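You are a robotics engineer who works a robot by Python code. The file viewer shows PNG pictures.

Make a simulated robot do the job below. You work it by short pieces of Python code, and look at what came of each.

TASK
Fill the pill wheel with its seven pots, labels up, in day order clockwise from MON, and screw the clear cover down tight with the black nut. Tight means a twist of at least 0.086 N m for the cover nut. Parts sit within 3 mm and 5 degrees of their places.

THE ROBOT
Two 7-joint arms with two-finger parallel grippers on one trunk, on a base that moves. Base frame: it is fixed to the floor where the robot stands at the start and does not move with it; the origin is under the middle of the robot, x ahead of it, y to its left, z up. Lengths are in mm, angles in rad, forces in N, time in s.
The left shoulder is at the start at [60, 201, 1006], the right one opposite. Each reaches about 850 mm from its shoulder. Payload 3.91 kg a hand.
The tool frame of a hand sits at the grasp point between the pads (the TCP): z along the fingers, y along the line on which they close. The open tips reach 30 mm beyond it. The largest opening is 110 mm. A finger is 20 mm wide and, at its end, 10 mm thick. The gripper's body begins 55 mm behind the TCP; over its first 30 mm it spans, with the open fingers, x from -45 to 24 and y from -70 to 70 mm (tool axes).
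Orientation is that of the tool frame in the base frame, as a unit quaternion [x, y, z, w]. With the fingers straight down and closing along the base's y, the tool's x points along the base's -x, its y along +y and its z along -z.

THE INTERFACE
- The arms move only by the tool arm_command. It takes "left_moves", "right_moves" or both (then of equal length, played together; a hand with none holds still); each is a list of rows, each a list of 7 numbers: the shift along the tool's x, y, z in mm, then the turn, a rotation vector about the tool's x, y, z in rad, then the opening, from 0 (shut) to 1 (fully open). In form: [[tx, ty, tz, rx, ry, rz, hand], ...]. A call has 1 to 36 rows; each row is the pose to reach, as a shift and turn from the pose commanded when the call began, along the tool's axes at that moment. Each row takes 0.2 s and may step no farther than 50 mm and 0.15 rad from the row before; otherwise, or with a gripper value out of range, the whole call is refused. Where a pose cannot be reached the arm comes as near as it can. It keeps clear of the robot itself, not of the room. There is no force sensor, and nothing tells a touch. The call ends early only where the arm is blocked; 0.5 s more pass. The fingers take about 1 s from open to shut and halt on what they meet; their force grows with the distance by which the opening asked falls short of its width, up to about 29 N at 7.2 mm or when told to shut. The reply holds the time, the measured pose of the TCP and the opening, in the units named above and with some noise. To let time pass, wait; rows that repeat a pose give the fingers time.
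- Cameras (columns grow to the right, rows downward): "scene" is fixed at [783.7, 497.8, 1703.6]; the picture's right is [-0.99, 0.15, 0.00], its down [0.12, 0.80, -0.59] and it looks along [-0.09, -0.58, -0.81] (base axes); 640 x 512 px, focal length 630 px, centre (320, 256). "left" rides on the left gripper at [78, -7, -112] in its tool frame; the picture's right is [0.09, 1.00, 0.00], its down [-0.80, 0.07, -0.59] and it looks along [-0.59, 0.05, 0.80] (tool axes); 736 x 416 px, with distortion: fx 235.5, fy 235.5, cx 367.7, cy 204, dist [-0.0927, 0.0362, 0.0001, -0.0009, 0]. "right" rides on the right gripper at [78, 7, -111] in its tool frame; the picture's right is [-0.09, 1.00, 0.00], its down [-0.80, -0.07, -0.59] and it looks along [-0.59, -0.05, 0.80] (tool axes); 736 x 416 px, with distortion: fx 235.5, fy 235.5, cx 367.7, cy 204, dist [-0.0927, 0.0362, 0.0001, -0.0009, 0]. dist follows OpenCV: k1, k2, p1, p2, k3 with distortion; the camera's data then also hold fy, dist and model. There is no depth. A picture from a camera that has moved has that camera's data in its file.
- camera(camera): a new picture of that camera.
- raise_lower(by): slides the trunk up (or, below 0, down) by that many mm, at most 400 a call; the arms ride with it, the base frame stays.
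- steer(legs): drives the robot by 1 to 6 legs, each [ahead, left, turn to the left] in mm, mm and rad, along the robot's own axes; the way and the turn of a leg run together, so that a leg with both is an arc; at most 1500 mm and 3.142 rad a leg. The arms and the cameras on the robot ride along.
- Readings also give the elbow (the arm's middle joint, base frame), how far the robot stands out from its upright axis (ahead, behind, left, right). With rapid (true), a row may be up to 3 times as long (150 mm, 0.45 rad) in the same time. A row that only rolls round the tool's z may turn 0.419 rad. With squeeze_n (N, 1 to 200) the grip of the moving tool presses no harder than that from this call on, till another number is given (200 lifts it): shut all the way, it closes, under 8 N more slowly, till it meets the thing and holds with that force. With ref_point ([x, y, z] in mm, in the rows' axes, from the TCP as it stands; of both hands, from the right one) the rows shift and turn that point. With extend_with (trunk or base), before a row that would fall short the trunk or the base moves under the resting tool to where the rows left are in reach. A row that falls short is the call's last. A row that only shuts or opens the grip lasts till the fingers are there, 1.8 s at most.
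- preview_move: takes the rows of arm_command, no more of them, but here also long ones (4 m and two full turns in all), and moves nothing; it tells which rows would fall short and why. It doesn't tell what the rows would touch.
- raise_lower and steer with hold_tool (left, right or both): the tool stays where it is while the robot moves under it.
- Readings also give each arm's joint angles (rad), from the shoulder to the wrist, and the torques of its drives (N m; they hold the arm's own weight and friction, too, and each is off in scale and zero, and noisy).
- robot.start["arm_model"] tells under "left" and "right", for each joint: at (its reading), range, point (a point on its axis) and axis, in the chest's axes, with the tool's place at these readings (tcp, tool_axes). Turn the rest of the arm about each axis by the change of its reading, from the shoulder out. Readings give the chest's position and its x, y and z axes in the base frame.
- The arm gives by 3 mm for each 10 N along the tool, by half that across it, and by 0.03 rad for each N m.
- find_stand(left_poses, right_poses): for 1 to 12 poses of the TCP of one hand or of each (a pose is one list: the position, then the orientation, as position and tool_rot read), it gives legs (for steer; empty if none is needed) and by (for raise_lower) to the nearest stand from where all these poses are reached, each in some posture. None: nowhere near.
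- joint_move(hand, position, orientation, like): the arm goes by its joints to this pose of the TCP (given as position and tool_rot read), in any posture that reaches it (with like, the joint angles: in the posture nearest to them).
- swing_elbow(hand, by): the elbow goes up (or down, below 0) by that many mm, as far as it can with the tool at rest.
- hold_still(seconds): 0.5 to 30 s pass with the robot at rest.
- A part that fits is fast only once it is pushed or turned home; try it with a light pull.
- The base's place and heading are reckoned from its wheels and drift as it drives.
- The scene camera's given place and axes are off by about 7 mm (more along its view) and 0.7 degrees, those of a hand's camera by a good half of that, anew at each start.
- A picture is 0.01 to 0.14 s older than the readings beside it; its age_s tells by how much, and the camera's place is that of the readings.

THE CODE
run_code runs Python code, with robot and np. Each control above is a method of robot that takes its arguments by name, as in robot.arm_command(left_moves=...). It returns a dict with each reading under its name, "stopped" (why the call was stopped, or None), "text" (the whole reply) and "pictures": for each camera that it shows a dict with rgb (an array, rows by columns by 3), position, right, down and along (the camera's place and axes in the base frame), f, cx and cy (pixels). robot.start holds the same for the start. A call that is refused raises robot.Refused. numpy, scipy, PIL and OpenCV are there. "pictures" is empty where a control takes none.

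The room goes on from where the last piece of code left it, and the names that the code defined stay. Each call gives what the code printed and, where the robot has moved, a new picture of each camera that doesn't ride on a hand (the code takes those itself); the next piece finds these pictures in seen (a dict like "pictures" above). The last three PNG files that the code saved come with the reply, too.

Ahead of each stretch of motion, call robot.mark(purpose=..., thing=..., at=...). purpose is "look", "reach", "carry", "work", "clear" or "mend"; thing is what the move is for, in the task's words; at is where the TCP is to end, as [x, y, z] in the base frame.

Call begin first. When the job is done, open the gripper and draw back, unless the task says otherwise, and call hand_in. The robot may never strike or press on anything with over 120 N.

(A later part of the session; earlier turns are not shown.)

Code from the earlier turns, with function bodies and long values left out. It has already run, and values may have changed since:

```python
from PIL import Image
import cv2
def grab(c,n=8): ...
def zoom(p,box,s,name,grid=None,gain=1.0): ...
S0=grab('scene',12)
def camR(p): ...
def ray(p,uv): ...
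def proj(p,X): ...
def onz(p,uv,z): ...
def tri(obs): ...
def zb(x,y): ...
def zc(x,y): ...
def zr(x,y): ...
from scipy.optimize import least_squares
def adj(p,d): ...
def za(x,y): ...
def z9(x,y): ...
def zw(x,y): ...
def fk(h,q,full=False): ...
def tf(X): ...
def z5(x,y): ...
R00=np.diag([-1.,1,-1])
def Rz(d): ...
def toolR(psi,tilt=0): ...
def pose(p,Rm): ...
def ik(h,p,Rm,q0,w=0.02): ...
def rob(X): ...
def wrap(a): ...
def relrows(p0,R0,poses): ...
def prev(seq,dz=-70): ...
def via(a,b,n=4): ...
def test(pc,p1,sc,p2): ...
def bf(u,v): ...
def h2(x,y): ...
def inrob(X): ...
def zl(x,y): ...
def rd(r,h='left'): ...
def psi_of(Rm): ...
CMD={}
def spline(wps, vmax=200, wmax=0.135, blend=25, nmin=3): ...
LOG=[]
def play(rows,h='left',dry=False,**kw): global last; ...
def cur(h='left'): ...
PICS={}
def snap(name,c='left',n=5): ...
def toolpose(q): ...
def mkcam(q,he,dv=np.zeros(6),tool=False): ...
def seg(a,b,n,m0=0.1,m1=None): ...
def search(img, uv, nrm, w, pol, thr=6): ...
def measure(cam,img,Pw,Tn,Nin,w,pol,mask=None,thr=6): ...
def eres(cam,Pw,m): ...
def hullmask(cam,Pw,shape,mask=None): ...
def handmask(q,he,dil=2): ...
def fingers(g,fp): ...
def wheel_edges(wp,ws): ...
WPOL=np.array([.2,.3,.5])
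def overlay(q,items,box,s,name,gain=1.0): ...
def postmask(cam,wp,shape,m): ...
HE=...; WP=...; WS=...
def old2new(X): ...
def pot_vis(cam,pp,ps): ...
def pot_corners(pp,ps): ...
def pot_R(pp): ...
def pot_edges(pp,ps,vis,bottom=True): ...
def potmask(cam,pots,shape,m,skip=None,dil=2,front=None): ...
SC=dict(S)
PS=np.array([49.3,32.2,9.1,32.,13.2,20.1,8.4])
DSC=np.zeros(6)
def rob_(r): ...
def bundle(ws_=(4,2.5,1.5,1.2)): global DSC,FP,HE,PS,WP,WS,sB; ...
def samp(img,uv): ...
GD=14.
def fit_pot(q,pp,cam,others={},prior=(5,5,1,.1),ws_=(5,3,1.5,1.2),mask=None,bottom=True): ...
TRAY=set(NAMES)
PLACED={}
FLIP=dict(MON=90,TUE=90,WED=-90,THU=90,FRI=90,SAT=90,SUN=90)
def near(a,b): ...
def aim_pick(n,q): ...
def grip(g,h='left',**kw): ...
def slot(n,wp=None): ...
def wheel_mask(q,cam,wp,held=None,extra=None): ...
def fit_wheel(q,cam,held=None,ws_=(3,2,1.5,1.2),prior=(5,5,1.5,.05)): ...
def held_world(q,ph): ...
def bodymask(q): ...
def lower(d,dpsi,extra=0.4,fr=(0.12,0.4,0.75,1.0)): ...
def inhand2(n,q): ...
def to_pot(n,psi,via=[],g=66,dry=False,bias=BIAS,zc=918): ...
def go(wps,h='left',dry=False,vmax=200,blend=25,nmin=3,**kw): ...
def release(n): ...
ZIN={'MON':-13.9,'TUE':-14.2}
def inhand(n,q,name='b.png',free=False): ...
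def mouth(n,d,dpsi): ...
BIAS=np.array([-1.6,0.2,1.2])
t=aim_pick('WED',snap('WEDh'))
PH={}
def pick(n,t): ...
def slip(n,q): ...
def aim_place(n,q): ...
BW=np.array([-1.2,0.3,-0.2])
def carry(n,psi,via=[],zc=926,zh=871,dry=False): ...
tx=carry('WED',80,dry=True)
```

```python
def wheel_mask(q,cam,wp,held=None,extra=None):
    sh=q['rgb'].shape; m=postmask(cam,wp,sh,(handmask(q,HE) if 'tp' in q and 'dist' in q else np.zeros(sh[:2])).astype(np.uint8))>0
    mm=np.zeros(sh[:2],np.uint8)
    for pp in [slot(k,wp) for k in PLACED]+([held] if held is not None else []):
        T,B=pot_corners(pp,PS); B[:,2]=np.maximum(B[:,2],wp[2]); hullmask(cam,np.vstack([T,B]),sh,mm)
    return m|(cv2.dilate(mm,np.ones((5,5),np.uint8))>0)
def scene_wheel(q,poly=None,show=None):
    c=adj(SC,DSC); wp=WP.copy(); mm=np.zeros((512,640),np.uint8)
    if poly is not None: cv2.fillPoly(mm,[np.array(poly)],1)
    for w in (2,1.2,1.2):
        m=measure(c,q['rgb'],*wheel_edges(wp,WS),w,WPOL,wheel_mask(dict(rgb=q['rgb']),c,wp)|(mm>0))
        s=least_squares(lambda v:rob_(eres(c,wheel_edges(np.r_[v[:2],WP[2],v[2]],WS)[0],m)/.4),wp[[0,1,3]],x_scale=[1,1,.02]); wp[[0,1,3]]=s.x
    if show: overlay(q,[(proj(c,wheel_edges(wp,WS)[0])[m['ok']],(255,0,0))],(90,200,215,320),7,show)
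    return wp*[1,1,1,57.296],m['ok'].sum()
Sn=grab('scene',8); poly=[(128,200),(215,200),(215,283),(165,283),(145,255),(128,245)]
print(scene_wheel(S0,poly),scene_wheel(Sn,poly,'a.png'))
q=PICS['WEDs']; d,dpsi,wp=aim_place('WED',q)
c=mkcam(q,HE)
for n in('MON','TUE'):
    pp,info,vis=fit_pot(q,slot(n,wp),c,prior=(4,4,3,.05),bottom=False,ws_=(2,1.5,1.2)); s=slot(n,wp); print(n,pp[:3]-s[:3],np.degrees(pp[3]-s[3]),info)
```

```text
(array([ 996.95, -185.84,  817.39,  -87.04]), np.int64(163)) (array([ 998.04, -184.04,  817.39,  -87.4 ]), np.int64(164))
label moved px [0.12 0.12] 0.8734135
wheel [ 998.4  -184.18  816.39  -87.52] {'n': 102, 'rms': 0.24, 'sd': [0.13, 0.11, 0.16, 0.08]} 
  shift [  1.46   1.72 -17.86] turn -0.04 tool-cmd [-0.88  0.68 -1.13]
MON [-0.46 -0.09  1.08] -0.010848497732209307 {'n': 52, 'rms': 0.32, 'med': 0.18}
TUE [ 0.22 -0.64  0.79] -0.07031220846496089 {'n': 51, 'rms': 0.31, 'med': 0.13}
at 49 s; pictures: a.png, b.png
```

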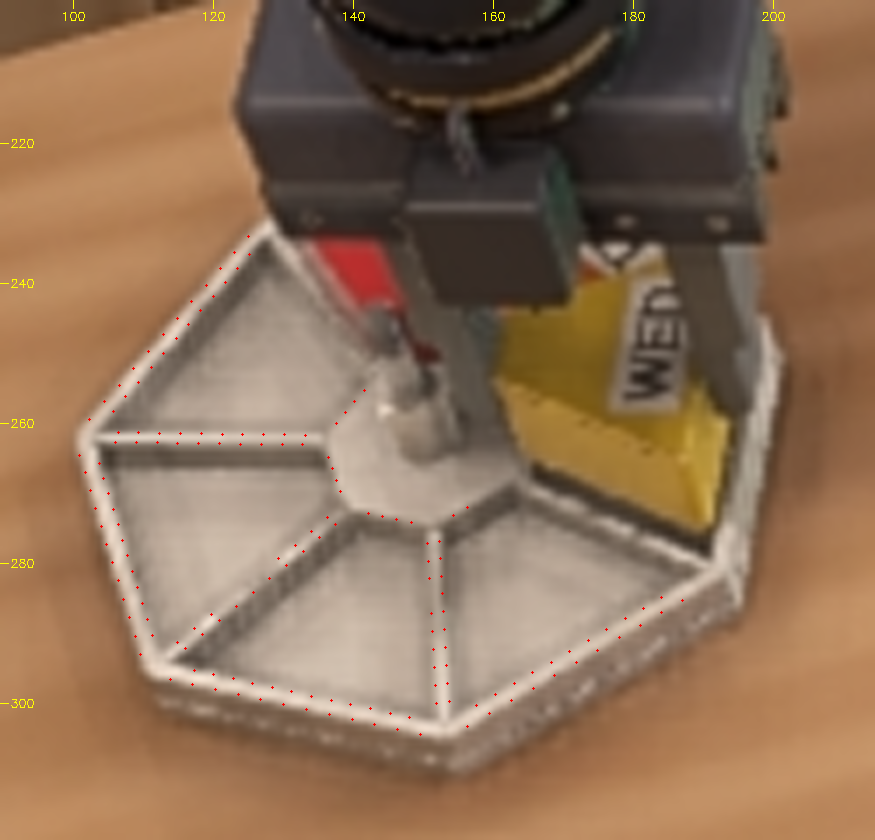

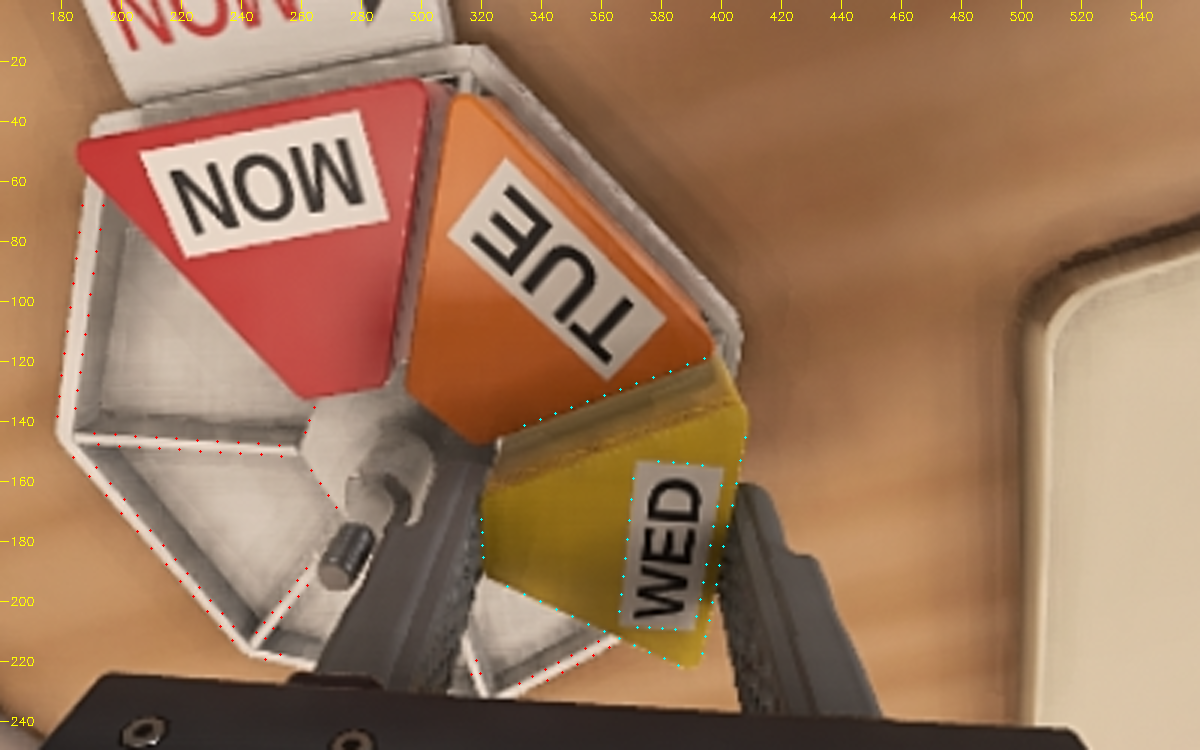

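```python
def shiftpx(a,b,box,m=6):
    x0,y0,x1,y1=box
    A_=cv2.resize(a['rgb'][y0:y1,x0:x1].mean(2).astype(np.float32),None,fx=8,fy=8,interpolation=cv2.INTER_CUBIC); B_=cv2.resize(b['rgb'][y0-m:y1+m,x0-m:x1+m].mean(2).astype(np.float32),None,fx=8,fy=8,interpolation=cv2.INTER_CUBIC)
    r=cv2.matchTemplate(B_,A_,cv2.TM_CCOEFF_NORMED); j=np.unravel_index(r.argmax(),r.shape); return (np.array(j[::-1])-8*m)/8,round(float(r.max()),3)
for n in('MON','TUE'):
    print(n,'wheel',shiftpx(PICS[n+'s3'],PICS[n+'r'],(420,15,550,150)),'left bg',shiftpx(PICS[n+'s3'],PICS[n+'r'],(20,10,240,200)),'pot',shiftpx(PICS[n+'s3'],PICS[n+'r'],(326,148,358,210)))
im=np.hstack([zoom(PICS[k],(370,140,490,250),6,'a.png',20,1.2) for k in('TUEs3','TUEr')]); im2=np.hstack([zoom(PICS[k],(370,140,490,250),6,'a.png',20,1.2) for k in('MONs3','MONr')])
Image.fromarray(np.vstack([im,im2])).save('a.png')
q=PICS['WEDs'];c=adj(SC,DSC);tp,tR=q['T']
pts_=[tp+tR@np.array([x,s*(25+y),z]) for s in(-1,1) for x in(-10,) for y in(0,10,15,20) for z in (30,15,0,-10,-20)]
overlay(Sn,[(proj(c,pts_),(255,0,0))],(130,225,210,285),14,'b.png',1.4)
```

```text
MON wheel (array([1.38, 2.  ]), 0.985) left bg (array([-0.75,  0.88]), 0.995) pot (array([0.88, 1.62]), 0.969)
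TUE wheel (array([ 3.75, -1.25]), 0.948) left bg (array([-2.38,  0.12]), 0.997) pot (array([ 1.12, -1.  ]), 0.965)
at 49 s; pictures: a.png, b.png
```

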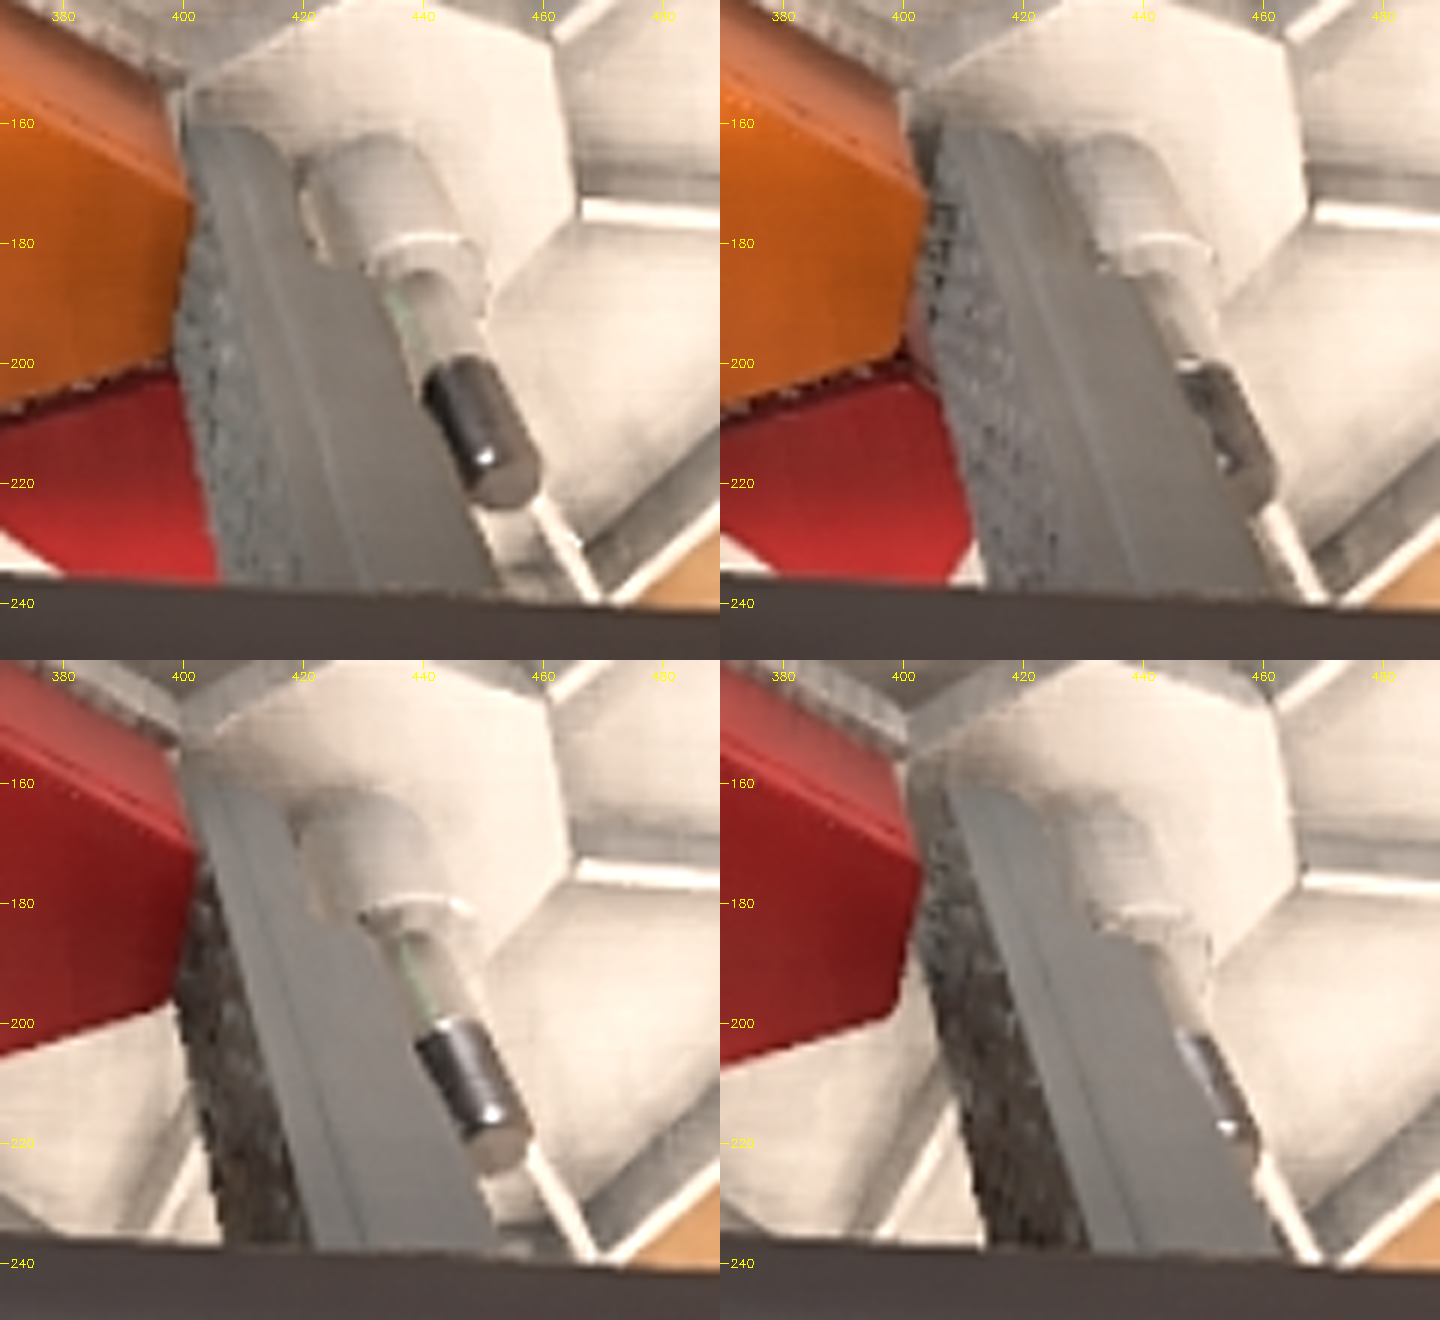

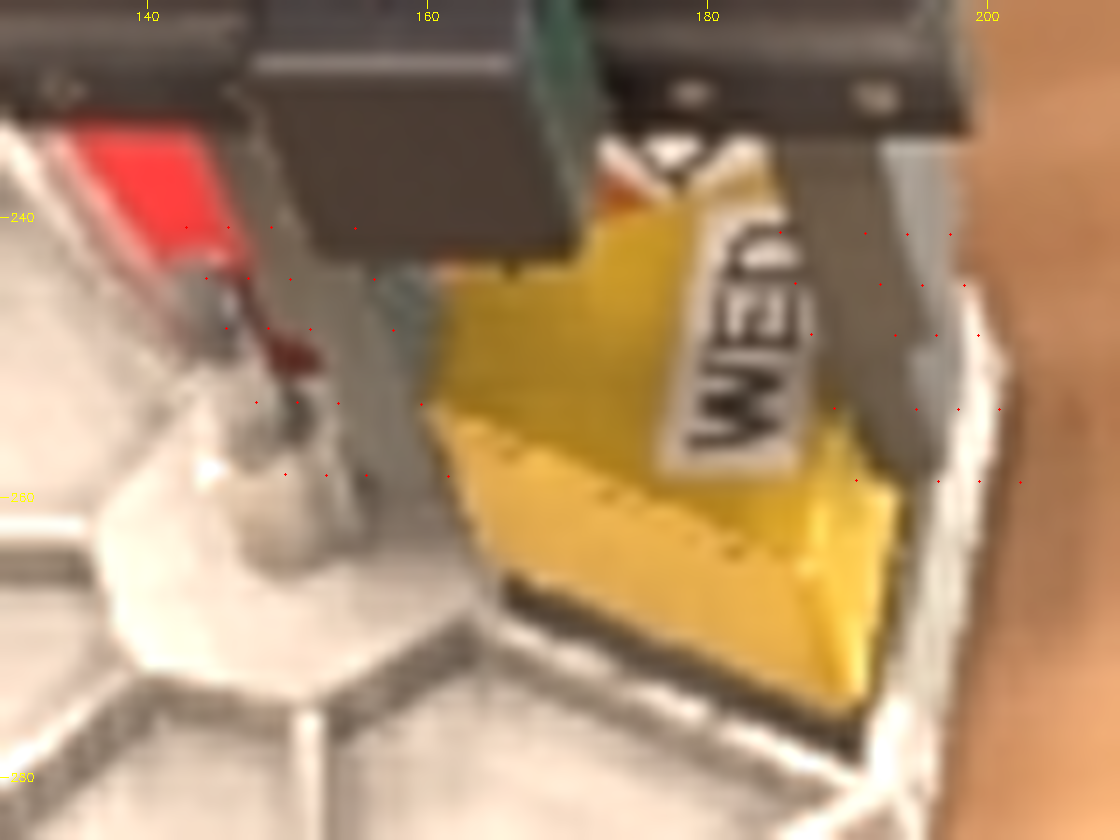

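```python
def meas_g(q,g0):
    c=mkcam(q,HE,tool=True); out=[]
    for s in(-1,1):
        best=[]
        for g in np.arange(g0-4,g0+14,.25):
            P_,T_=seg([9.6,s*(g/2+13.3),-4],[9.6,s*(g/2+13.3),-28],12); uv=proj(c,P_); 
            a=samp(q['rgb'],uv+[.7,0]);b=samp(q['rgb'],uv-[.7,0]); best.append((np.abs(a-b).mean(),g))
        out.append(max(best)[1])
    return out
for k in('MONh','MONd','MONs3','MONr','TUEh','TUEs3','TUEr','WEDh','WEDs'): print(k,PICS[k]['g'],PICS[k]['age_s'],meas_g(PICS[k],PICS[k]['g']))
print(LOG[-1][1]['text'])
print([l[1]['text'] for l in LOG if l[0]['g']==55][0])
```

```text
MONh 66.8 0.112 [np.float64(69.05), np.float64(69.05)]
MONd 66.8 0.083 [np.float64(68.8), np.float64(69.05)]
MONs3 50.2 0.094 [np.float64(52.45), np.float64(58.45)]
MONr 58.2 0.082 [np.float64(60.45), np.float64(66.95)]
TUEh 66.6 0.096 [np.float64(68.6), np.float64(69.1)]
TUEs3 50.2 0.086 [np.float64(52.7), np.float64(52.95)]
TUEr 54.6 0.107 [np.float64(60.6), np.float64(60.85)]
WEDh 65.6 0.102 [np.float64(67.85), np.float64(67.85)]
WEDs 50.0 0.091 [np.float64(52.0), np.float64(52.25)]
time: 48.8
left_position: [948.3, -177.1, 871.5]
left_tool_rot: [-0.642, 0.767, 0.001, -0.002]
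left_grip_width: 50.0
left_joint angles: [0.44, 0.442, -0.394, 1.92, -0.155, 0.567, 0.513]
left_joint torques: [-2.56, -10.89, 1.07, -1.77, 0.02, -0.01, 0.07]
left_elbow: [838.0, -309.2, 1342.0]
right_position: [1167.4, -811.1, 1132.4]
right_tool_rot: [-0.11, 0.994, 0.0, -0.001]
right_grip_width: 110.5
right_joint angles: [-0.14, 0.15, 0.143, 1.709, -0.361, 1.398, 0.367]
right_joint torques: [-2.99, -6.87, 2.1, -6.31, -0.01, 0.02, 0.02]
right_elbow: [907.2, -980.3, 1395.4]
left joints allow a turn about the tool's z of: [4.189, -3.491]
trunk travel left (down, up): [-520.0, 70.0]
robot x, y, heading: [736.8, -699.8, 0.219]
stands out: [447.0, 287.0, 523.0, 379.0]
chest position: [737.2, -703.1, 1076.7]
chest axes: [[0.9758, 0.2187, -0.0014], [-0.2187, 0.9758, -0.0005], [0.0013, 0.0008, 1.0]]
time: 40.2
left_position: [961.5, -219.7, 853.2]
left_tool_rot: [0.411, 0.912, 0.0, -0.002]
left_grip_width: 54.6
left_joint angles: [0.562, 0.452, -0.138, 2.023, -0.464, 0.492, -1.356]
left_joint torques: [-2.36, -10.99, 1.52, -1.24, 0.09, 0.06, 0.04]
left_elbow: [830.0, -293.8, 1331.4]
right_position: [1167.5, -811.2, 1132.4]
right_tool_rot: [-0.11, 0.994, 0.0, -0.001]
right_grip_width: 110.5
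right_joint angles: [-0.14, 0.152, 0.143, 1.709, -0.361, 1.398, 0.367]
right_joint torques: [-3.04, -7.47, 2.15, -6.15, 0.01, 0.01, 0.01]
right_elbow: [907.2, -980.3, 1395.4]
left joints allow a turn about the tool's z of: [2.094, -5.76]
trunk travel left (down, up): [-520.0, 70.0]
robot x, y, heading: [736.8, -699.8, 0.219]
stands out: [447.0, 287.0, 514.0, 379.0]
chest position: [735.8, -703.0, 1076.3]
chest axes: [[0.9758, 0.2186, -0.0014], [-0.2186, 0.9758, -0.0005], [0.0013, 0.0008, 1.0]]
at 49 s; pictures: none, as the robot has not moved
```

```python
WP=np.array([998.1,-184.1,817.4,np.radians(-87.42)])
def release(n):
    c=cur(); robot.mark(purpose='clear',thing=n+' pot',at=[float(c[0]),float(c[1]),915.]); grip(57)
    q=snap(n+'r'); print('opening in picture',np.array(meas_g(q,q['g']))-2.3); ph=inhand2(n,q); PLACED[n]=slot(n); return q
d,dpsi,wp=aim_place('WED',PICS['WEDs'])
d,dpsi,wp=mouth('WED',d,dpsi)
if np.linalg.norm(d[:2])<0.9 and abs(dpsi)<.6:
    lower(d,dpsi*.5,extra=0.0); d,dpsi,wp=aim_place('WED',snap('WEDs3'))
```

```text
label moved px [0.12 0.12] 0.8734135
wheel [ 998.4  -184.17  816.39  -87.52] {'n': 102, 'rms': 0.24, 'sd': [0.13, 0.11, 0.16, 0.08]} 
  shift [  1.46   1.72 -17.86] turn -0.04 tool-cmd [-0.88  0.68 -1.13]
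t 49.6 rows 2 stopped None pos [ 949.4 -175.8  869.1] err [-0.93  0.18  0.75] rot err deg [-0.06  0.25 -0.22] grip 50.0 q [0.445, 0.456, -0.391, 1.913, -0.152, 0.56, 0.511] chest z 1076.7
label moved px [0.12 0.12] 0.87137514
wheel [ 997.02 -184.6   817.98  -87.5 ] {'n': 114, 'rms': 0.42, 'sd': [0.09, 0.07, 0.12, 0.09]} 
  shift [ -1.17  -0.23 -13.19] turn 0.01 tool-cmd [-1.09  0.48 -0.14]
at 50 s; pictures: scene, b.png
```

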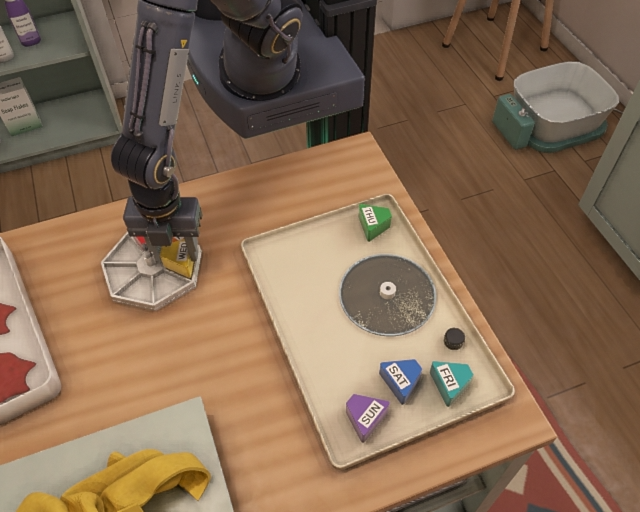

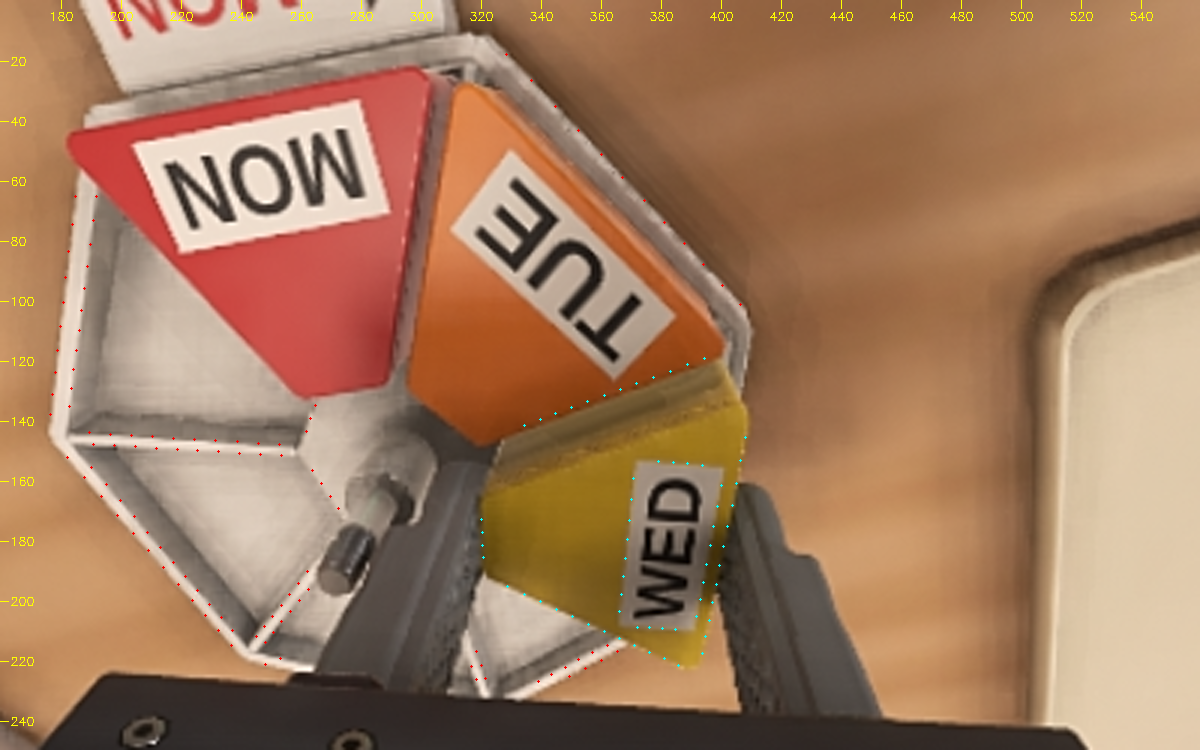

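```python
q=PICS['WEDs2'];c=mkcam(q,HE);pw=held_world(q,PH['WED']); wp,info,m=fit_wheel(q,c,pw)
Pw=wheel_edges(wp,WS)[0]; e=np.sum((proj(c,Pw)-m['uv'])*m['n'],1)
print([(tuple(u.round().astype(int).tolist()),round(float(x),1)) for u,x,o in zip(m['uv'],e,m['ok']) if o and abs(x)>.45])
overlay(q,[(proj(c,Pw),(255,0,0)),(m['uv'][m['ok']],(0,200,0))],(165,0,425,240),6,'a.png')
for k in('WEDs','WEDs2'):
    q=PICS[k];c=mkcam(q,HE);pw=held_world(q,PH['WED'])
    for n in('MON','TUE'):
        pp,info,vis=fit_pot(q,slot(n),c,prior=(4,4,3,.05),bottom=False,ws_=(2,1.5,1.2)); print(k,n,pp[:3]-pw[:3],np.degrees(pp[3]-pw[3]),info)
```

```text
[((349, 225), -0.5), ((354, 222), -0.7), ((360, 219), -0.7), ((365, 216), -0.8), ((343, 224), 0.6), ((348, 221), 0.5), ((352, 219), 0.5), ((357, 217), 0.5), ((318, 226), 0.6), ((318, 217), -0.9), ((319, 221), -0.7), ((321, 226), -0.7), ((263, 157), 0.5), ((266, 161), 0.6), ((269, 165), 0.5), ((272, 169), 0.7), ((247, 208), 0.6), ((259, 199), -0.7), ((253, 206), -0.5), ((185, 65), -0.5), ((182, 92), -0.7), ((181, 101), -0.5), ((179, 116), -0.6), ((178, 124), -0.6), ((177, 138), -0.6), ((262, 139), 0.8), ((261, 143), 0.5), ((253, 148), -0.7), ((246, 148), -1.1), ((238, 147), -0.6), ((231, 147), -0.8), ((224, 146), -0.5), ((217, 146), -0.8), ((210, 146), -0.5), ((203, 145), -0.7), ((189, 145), -0.8), ((246, 151), -0.5), ((191, 148), 0.6)]
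WEDs MON [ 52.21 -57.4  -16.73] -257.1924029007077 {'n': 52, 'rms': 0.32, 'med': 0.18}
WEDs TUE [ 13.04 -40.84 -17.05] -308.68311619219827 {'n': 51, 'rms': 0.31, 'med': 0.13}
WEDs2 MON [ 50.52 -58.66 -13.04] -257.13208216802855 {'n': 52, 'rms': 0.32, 'med': 0.2}
WEDs2 TUE [ 11.37 -42.02 -13.61] -308.4664343929434 {'n': 48, 'rms': 0.23, 'med': 0.16}
at 50 s; pictures: a.png
```

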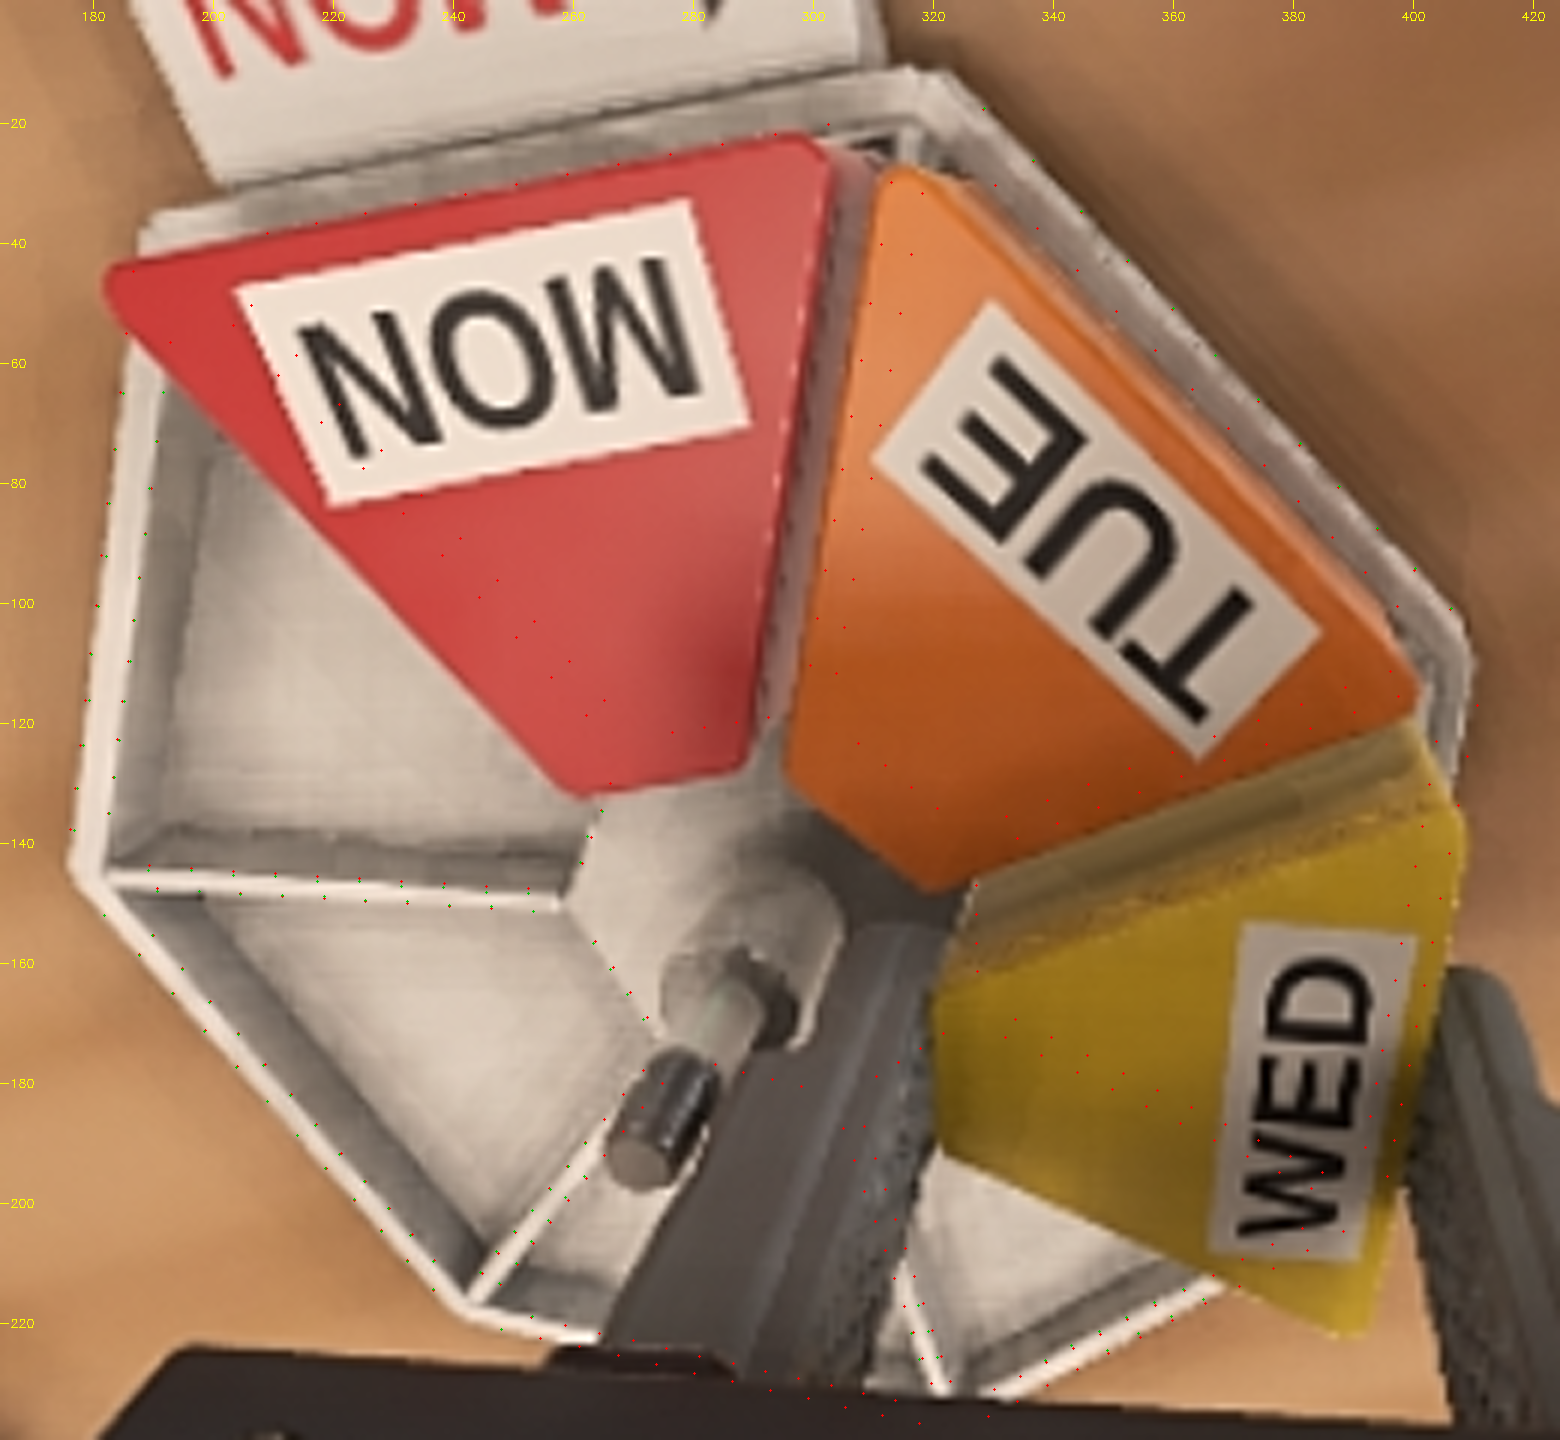

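```python
def label_edges(pp):
    Rm=pot_R(pp); e=Rm[:,0]; t=Rm[:,1]; c=np.array(pp[:3])+e*PS[4]; out=[]
    for s in(-1,1): out+=[seg(c+s*e*PS[6]-t*PS[5],c+s*e*PS[6]+t*PS[5],8,.1),seg(c+s*t*PS[5]-e*PS[6],c+s*t*PS[5]+e*PS[6],4,.25)]
    return np.vstack([o[0] for o in out]),np.vstack([o[1] for o in out])
OFF={}
def fit_wheel(q,cam,held=None,ws_=(3,2,1.5,1.2),prior=(5,5,1.5,.05),extra=None):
    names=list(PLACED); prior=np.r_[prior,np.tile([.5,.5,.012],len(names))]; v0=np.r_[WP,np.ravel([OFF.get(k,np.zeros(3)) for k in names])]; v=v0.copy()
    def ppos(v,i): return slot(names[i],v[:4])+[v[4+3*i],v[5+3*i],0.6,v[6+3*i]]
    sh=q['rgb'].shape; hm=handmask(q,HE)
    if held is not None: hm=potmask(cam,{'h':held},sh,hm,dil=2)
    if extra is not None: hm=hm|extra
    for w in ws_:
        Pw,Tw,Nw=wheel_edges(v[:4],WS); m=measure(cam,q['rgb'],Pw,Tw,Nw,w,WPOL,wheel_mask(q,cam,v[:4],held)|hm)
        outer=np.sum((Pw[:,:2]-v[:2])*-Nw[:,:2],1)>79; wv_=cam['position']-Pw; m['ok']&=~(outer&(np.sum(wv_*-Nw,1)>-2))
        ml=[measure(cam,q['rgb'],*label_edges(ppos(v,i)),None,w,None,postmask(cam,v[:4],sh,hm.astype(np.uint8))>0,15) for i in range(len(names))]
        def f(v): return np.r_[rob_(np.concatenate([eres(cam,wheel_edges(v[:4],WS)[0],m)]+[eres(cam,label_edges(ppos(v,i))[0],x)*.6 for i,x in enumerate(ml)])/max(.4,w/4)),(v-v0)/prior]
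        s=least_squares(f,v,x_scale=prior); v=s.x
    e=eres(cam,wheel_edges(v[:4],WS)[0],m); sd=np.sqrt(np.diag(np.linalg.inv(s.jac.T@s.jac)))[:4]
    return v[:4],dict(n=len(e),rms=float(np.sqrt(np.mean(e**2)).round(2)),sd=(sd*[1,1,1,57.3]).round(2).tolist(),off={k:(v[4+3*i:7+3*i]*[1,1,57.3]).round(1).tolist() for i,k in enumerate(names) if ml[i]['ok'].sum()>8}),m
aim_place('WED',PICS['WEDs']); d,dpsi,wp=aim_place('WED',PICS['WEDs2'])
if np.linalg.norm(d[:2])<0.9 and abs(dpsi)<.6:
    lower(d,dpsi*.5,extra=0.0); d,dpsi,wp=aim_place('WED',snap('WEDs3'))
```

```text
label moved px [0.12 0.12] 0.8734135
wheel [ 998.43 -184.18  816.34  -87.49] {'n': 102, 'rms': 0.24, 'sd': [0.12, 0.1, 0.15, 0.08], 'off': {'MON': [-0.2, 0.1, -0.1], 'TUE': [0.2, -0.6, 0.1]}} 
  shift [  1.49   1.7  -17.9 ] turn -0.02 tool-cmd [-2.34 -1.04  2.93]
label moved px [0.12 0.12] 0.87137514
wheel [ 998.05 -183.93  816.86  -87.46] {'n': 102, 'rms': 0.27, 'sd': [0.11, 0.09, 0.13, 0.07], 'off': {'MON': [-0.2, 0.1, -0.0], 'TUE': [0.2, -0.6, 0.1]}} 
  shift [ -0.15   0.41 -14.31] turn 0.05 tool-cmd [-1.09  0.48 -0.14]
t 50.7 rows 4 stopped None pos [ 949.9 -175.3  855.3] err [-0.28  0.26  1.26] rot err deg [-0.13  0.34 -0.24] grip 50.2 q [0.463, 0.494, -0.384, 1.908, -0.141, 0.531, 0.503] chest z 1076.8
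label moved px [0.12 0.12] 0.8688421
wheel [ 998.27 -183.52  817.03  -87.52] {'n': 84, 'rms': 0.27, 'sd': [0.13, 0.11, 0.14, 0.09], 'off': {'MON': [-0.2, 0.1, -0.1], 'TUE': [0.3, -0.5, 0.2]}} 
  shift [-0.58  0.2  -1.07] turn 0.06 tool-cmd [-0.21  0.73  1.1 ]
at 51 s; pictures: scene, b.png
```

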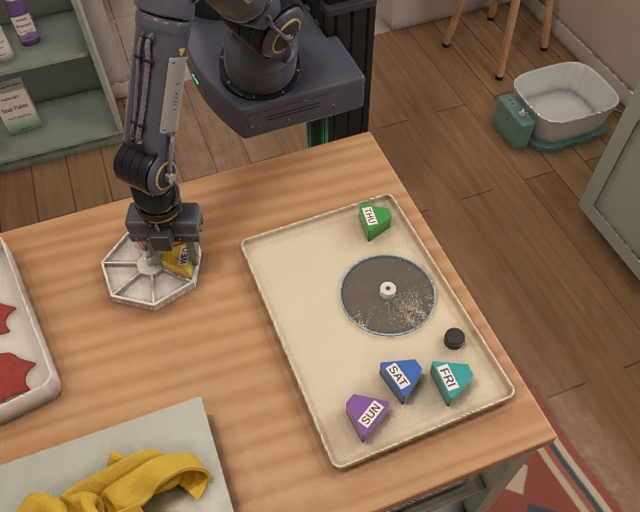

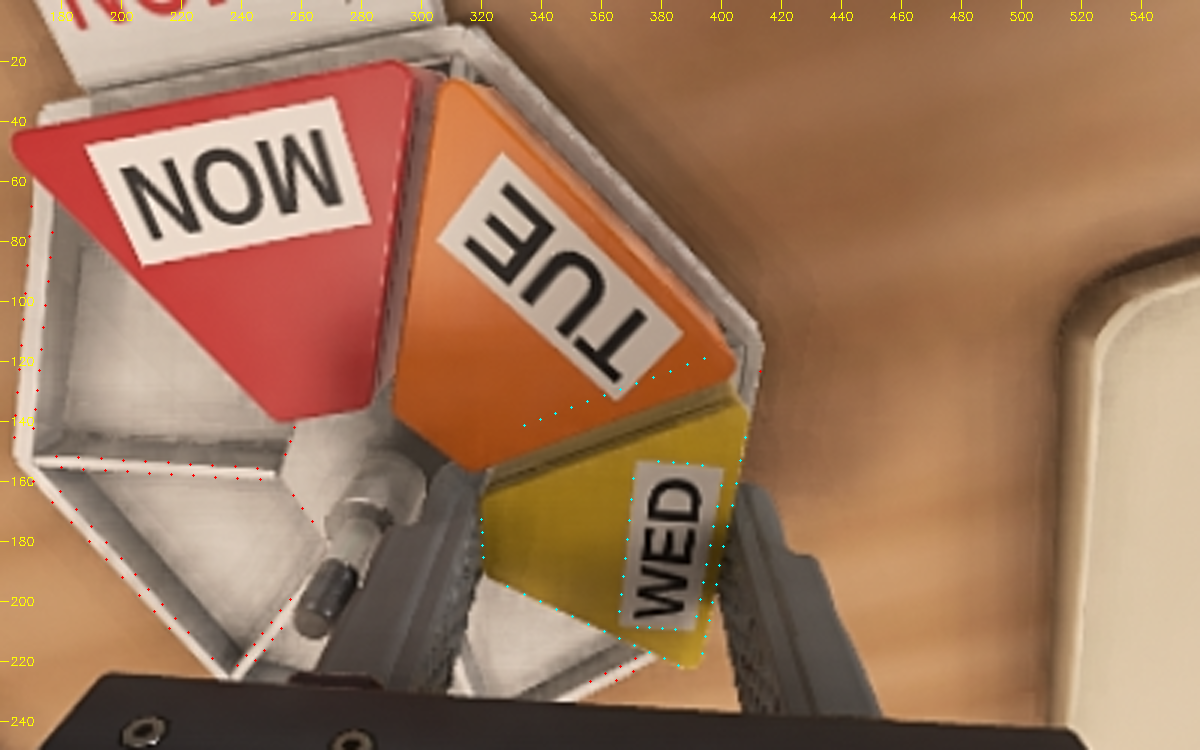

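```python
OFF={'MON':np.array([-.2,.1,0]),'TUE':np.array([.25,-.6,.002])}
q=release('WED')
print(shiftpx(PICS['WEDs3'],q,(190,40,320,150)),shiftpx(PICS['WEDs3'],q,(500,60,600,200)))
print(to_pot('THU',95,dry=True,bias=BIAS))
```

```text
t 52.4 rows 1 stopped None pos [ 949.3 -175.5  853.9] err [-0.88  0.06 -0.14] rot err deg [0.09 0.07 0.17] grip 56.7 q [0.466, 0.492, -0.382, 1.915, -0.136, 0.517, 0.504] chest z 1074.9
opening in picture [68.15 56.15]
WED set: off bay [-1.72  2.24 -1.01] yaw 3.62 tilt [-1.57 -0.15] {'n': 28, 'rms': 0.45, 'med': 0.4} wheel [ 999.85 -183.68  815.78  -88.24] 88 0.33
(array([-1.  , -0.62]), 0.976) (array([1.12, 2.62]), 0.997)
every row is in reach
at 52 s; pictures: scene
```

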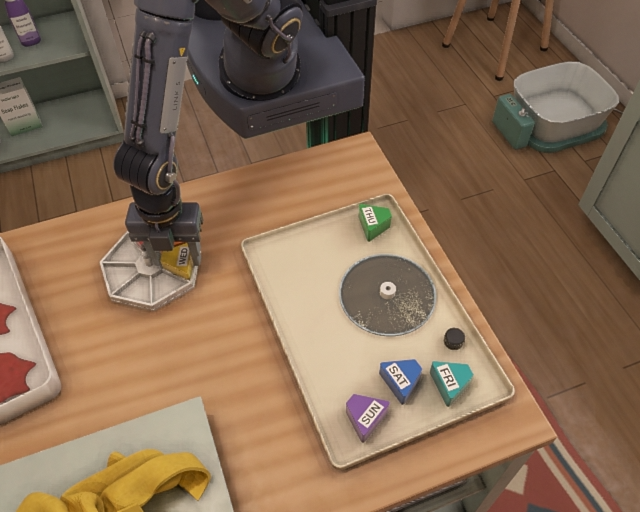

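```python
zoom(PICS['WEDr'],(160,0,460,250),4,'b.png',20,1.1)
to_pot('THU',95,bias=np.array([-1.6,1,1.2]))
t=aim_pick('THU',snap('THUh'))
Sn=grab('scene',8); print(scene_wheel(Sn,None,'c.png'))
```

```text
t 55.3 rows 13 stopped None pos [ 591.  -211.   890.9] err [-1.85  1.82  2.1 ] rot err deg [ 0.07  0.25 -0.19] grip 66.0 q [1.276, 0.241, -0.684, 2.105, 0.513, 0.567, -0.878] chest z 1076.3
THU seen [ 591.32 -211.68  836.07    5.01] {'n': 53, 'rms': 0.26, 'med': 0.12} shift [  0.23  -1.02 -39.52] turn -0.11 tool-cmd [-1.76  2.16  0.79]
(array([1000.08, -184.15,  817.4 ,  -88.13]), np.int64(173))
at 55 s; pictures: scene, b.png, a.png, c.png
```

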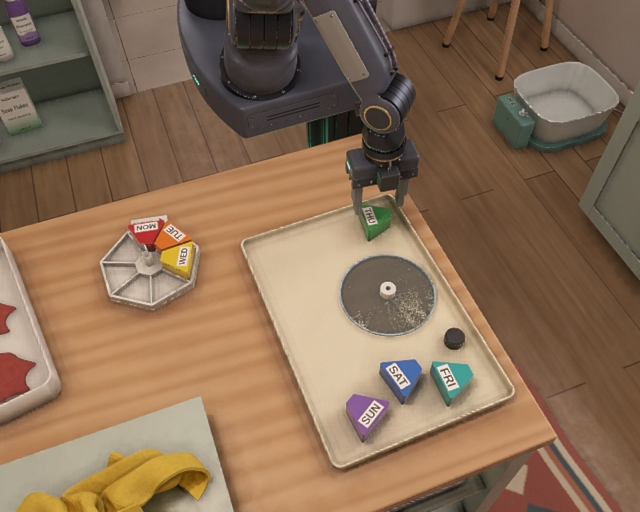

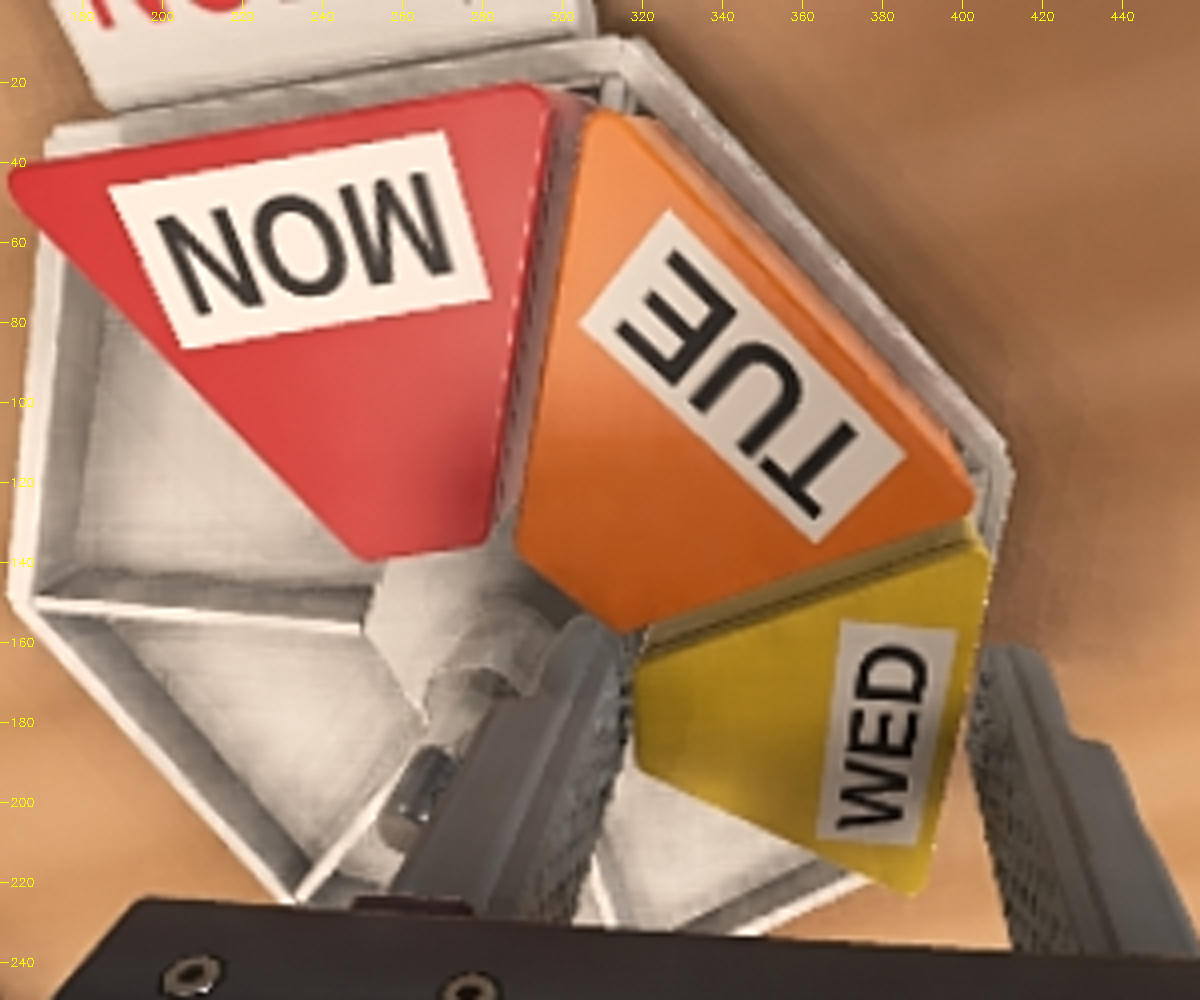

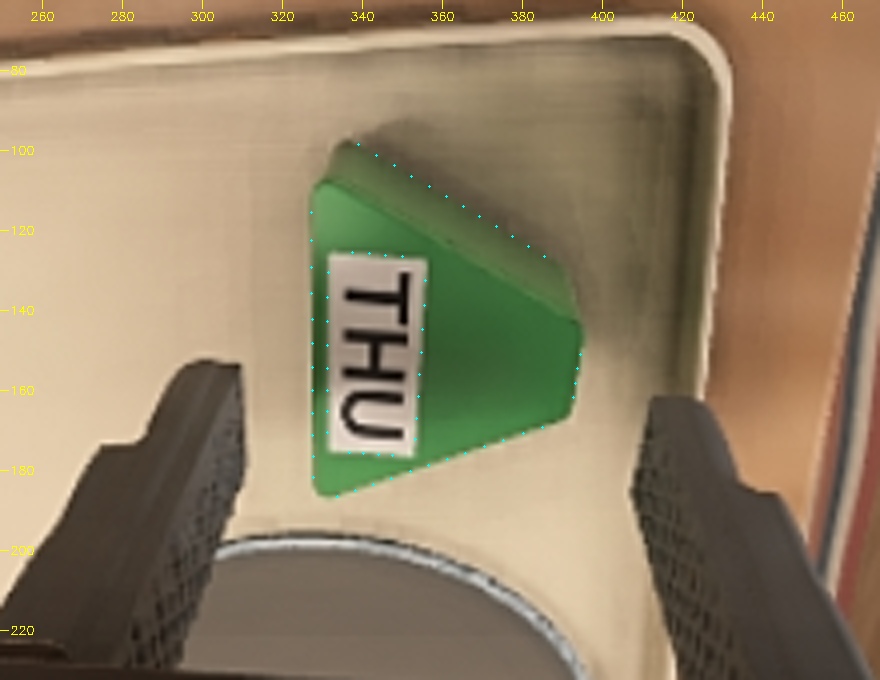

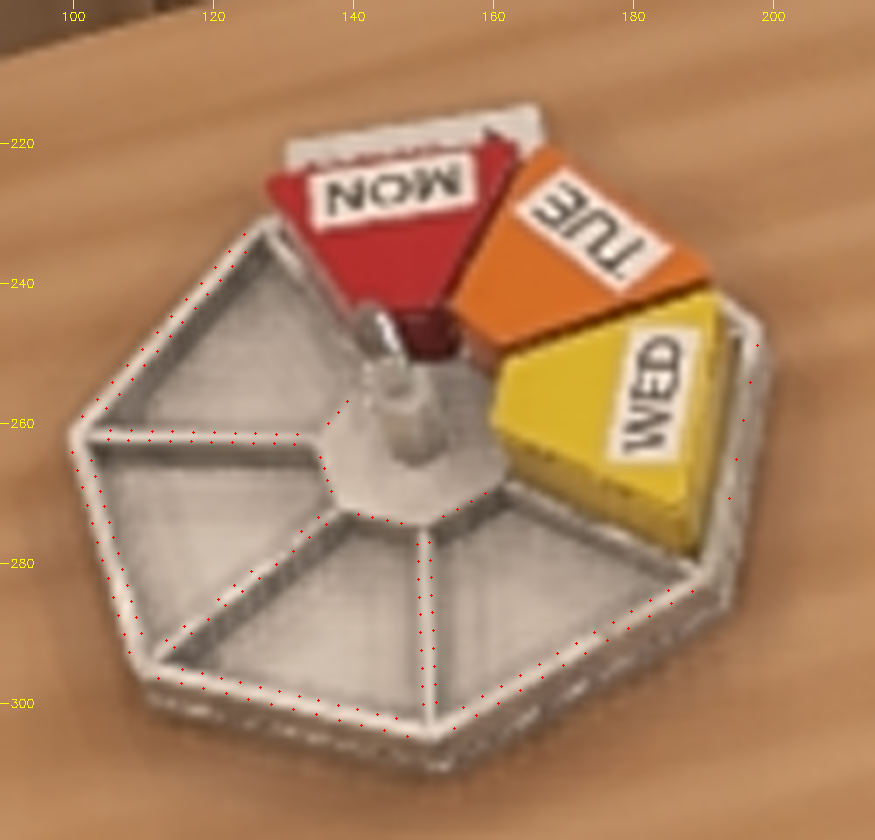

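```python
def upd_wheel():
    global WP
    w,n=scene_wheel(grab('scene',8),None,'c.png'); print('scene wheel',w,n); WP=w/[1,1,1,57.296]
WP=np.array([1000.08,-184.15,817.4,np.radians(-88.13)])
PH['THU']=np.array([0,0,-14.,0,0,0]); tx=carry('THU',207,dry=True); print(tx)
if 'every row' in tx:
    pick('THU',t); carry('THU',207); d,dpsi,wp=aim_place('THU',snap('THUs'))
```

```text
every row is in reach
t 56.5 rows 4 stopped None pos [ 592.6 -214.8  850.2] err [-0.48 -0.96  0.92] rot err deg [ 0.06  0.41 -0.07] grip 66.0 q [1.389, 0.36, -0.565, 2.115, 0.698, 0.468, -1.044] chest z 1076.3
THU in hand [  2.51  -0.02 -14.06 -89.82  -0.1   -0.  ] {'n': 50, 'rms': 0.25, 'med': 0.18}
t 57.9 rows 1 stopped None pos [ 592.1 -214.   851.5] err [-0.98 -0.16  2.22] rot err deg [-0.17  0.15 -0.07] grip 50.3 q [1.386, 0.36, -0.571, 2.112, 0.691, 0.48, -1.035] chest z 1076.3
THU in hand [  2.55  -0.18 -14.09 -89.87  -0.09  -0.  ] {'n': 45, 'rms': 0.25, 'med': 0.18}
t 62.2 rows 19 stopped None pos [ 980.1 -137.   871.6] err [-0.37  2.11  0.31] rot err deg [-0.03  0.11 -0.18] grip 50.3 q [0.307, 0.578, -0.597, 1.728, 0.11, 0.668, 2.536] chest z 1075.4
label moved px [0. 0.] 0.937057
wheel [1000.04 -183.89  817.02  -88.03] {'n': 130, 'rms': 0.34, 'sd': [0.04, 0.08, 0.14, 0.06], 'off': {'MON': [-0.6, -0.2, -0.2], 'WED': [0.0, -0.2, 0.0]}} 
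  shift [ -1.37  -0.99 -18.09] turn 0.14 tool-cmd [ 0.06  1.56 -0.27]
at 62 s; pictures: scene, b.png
```

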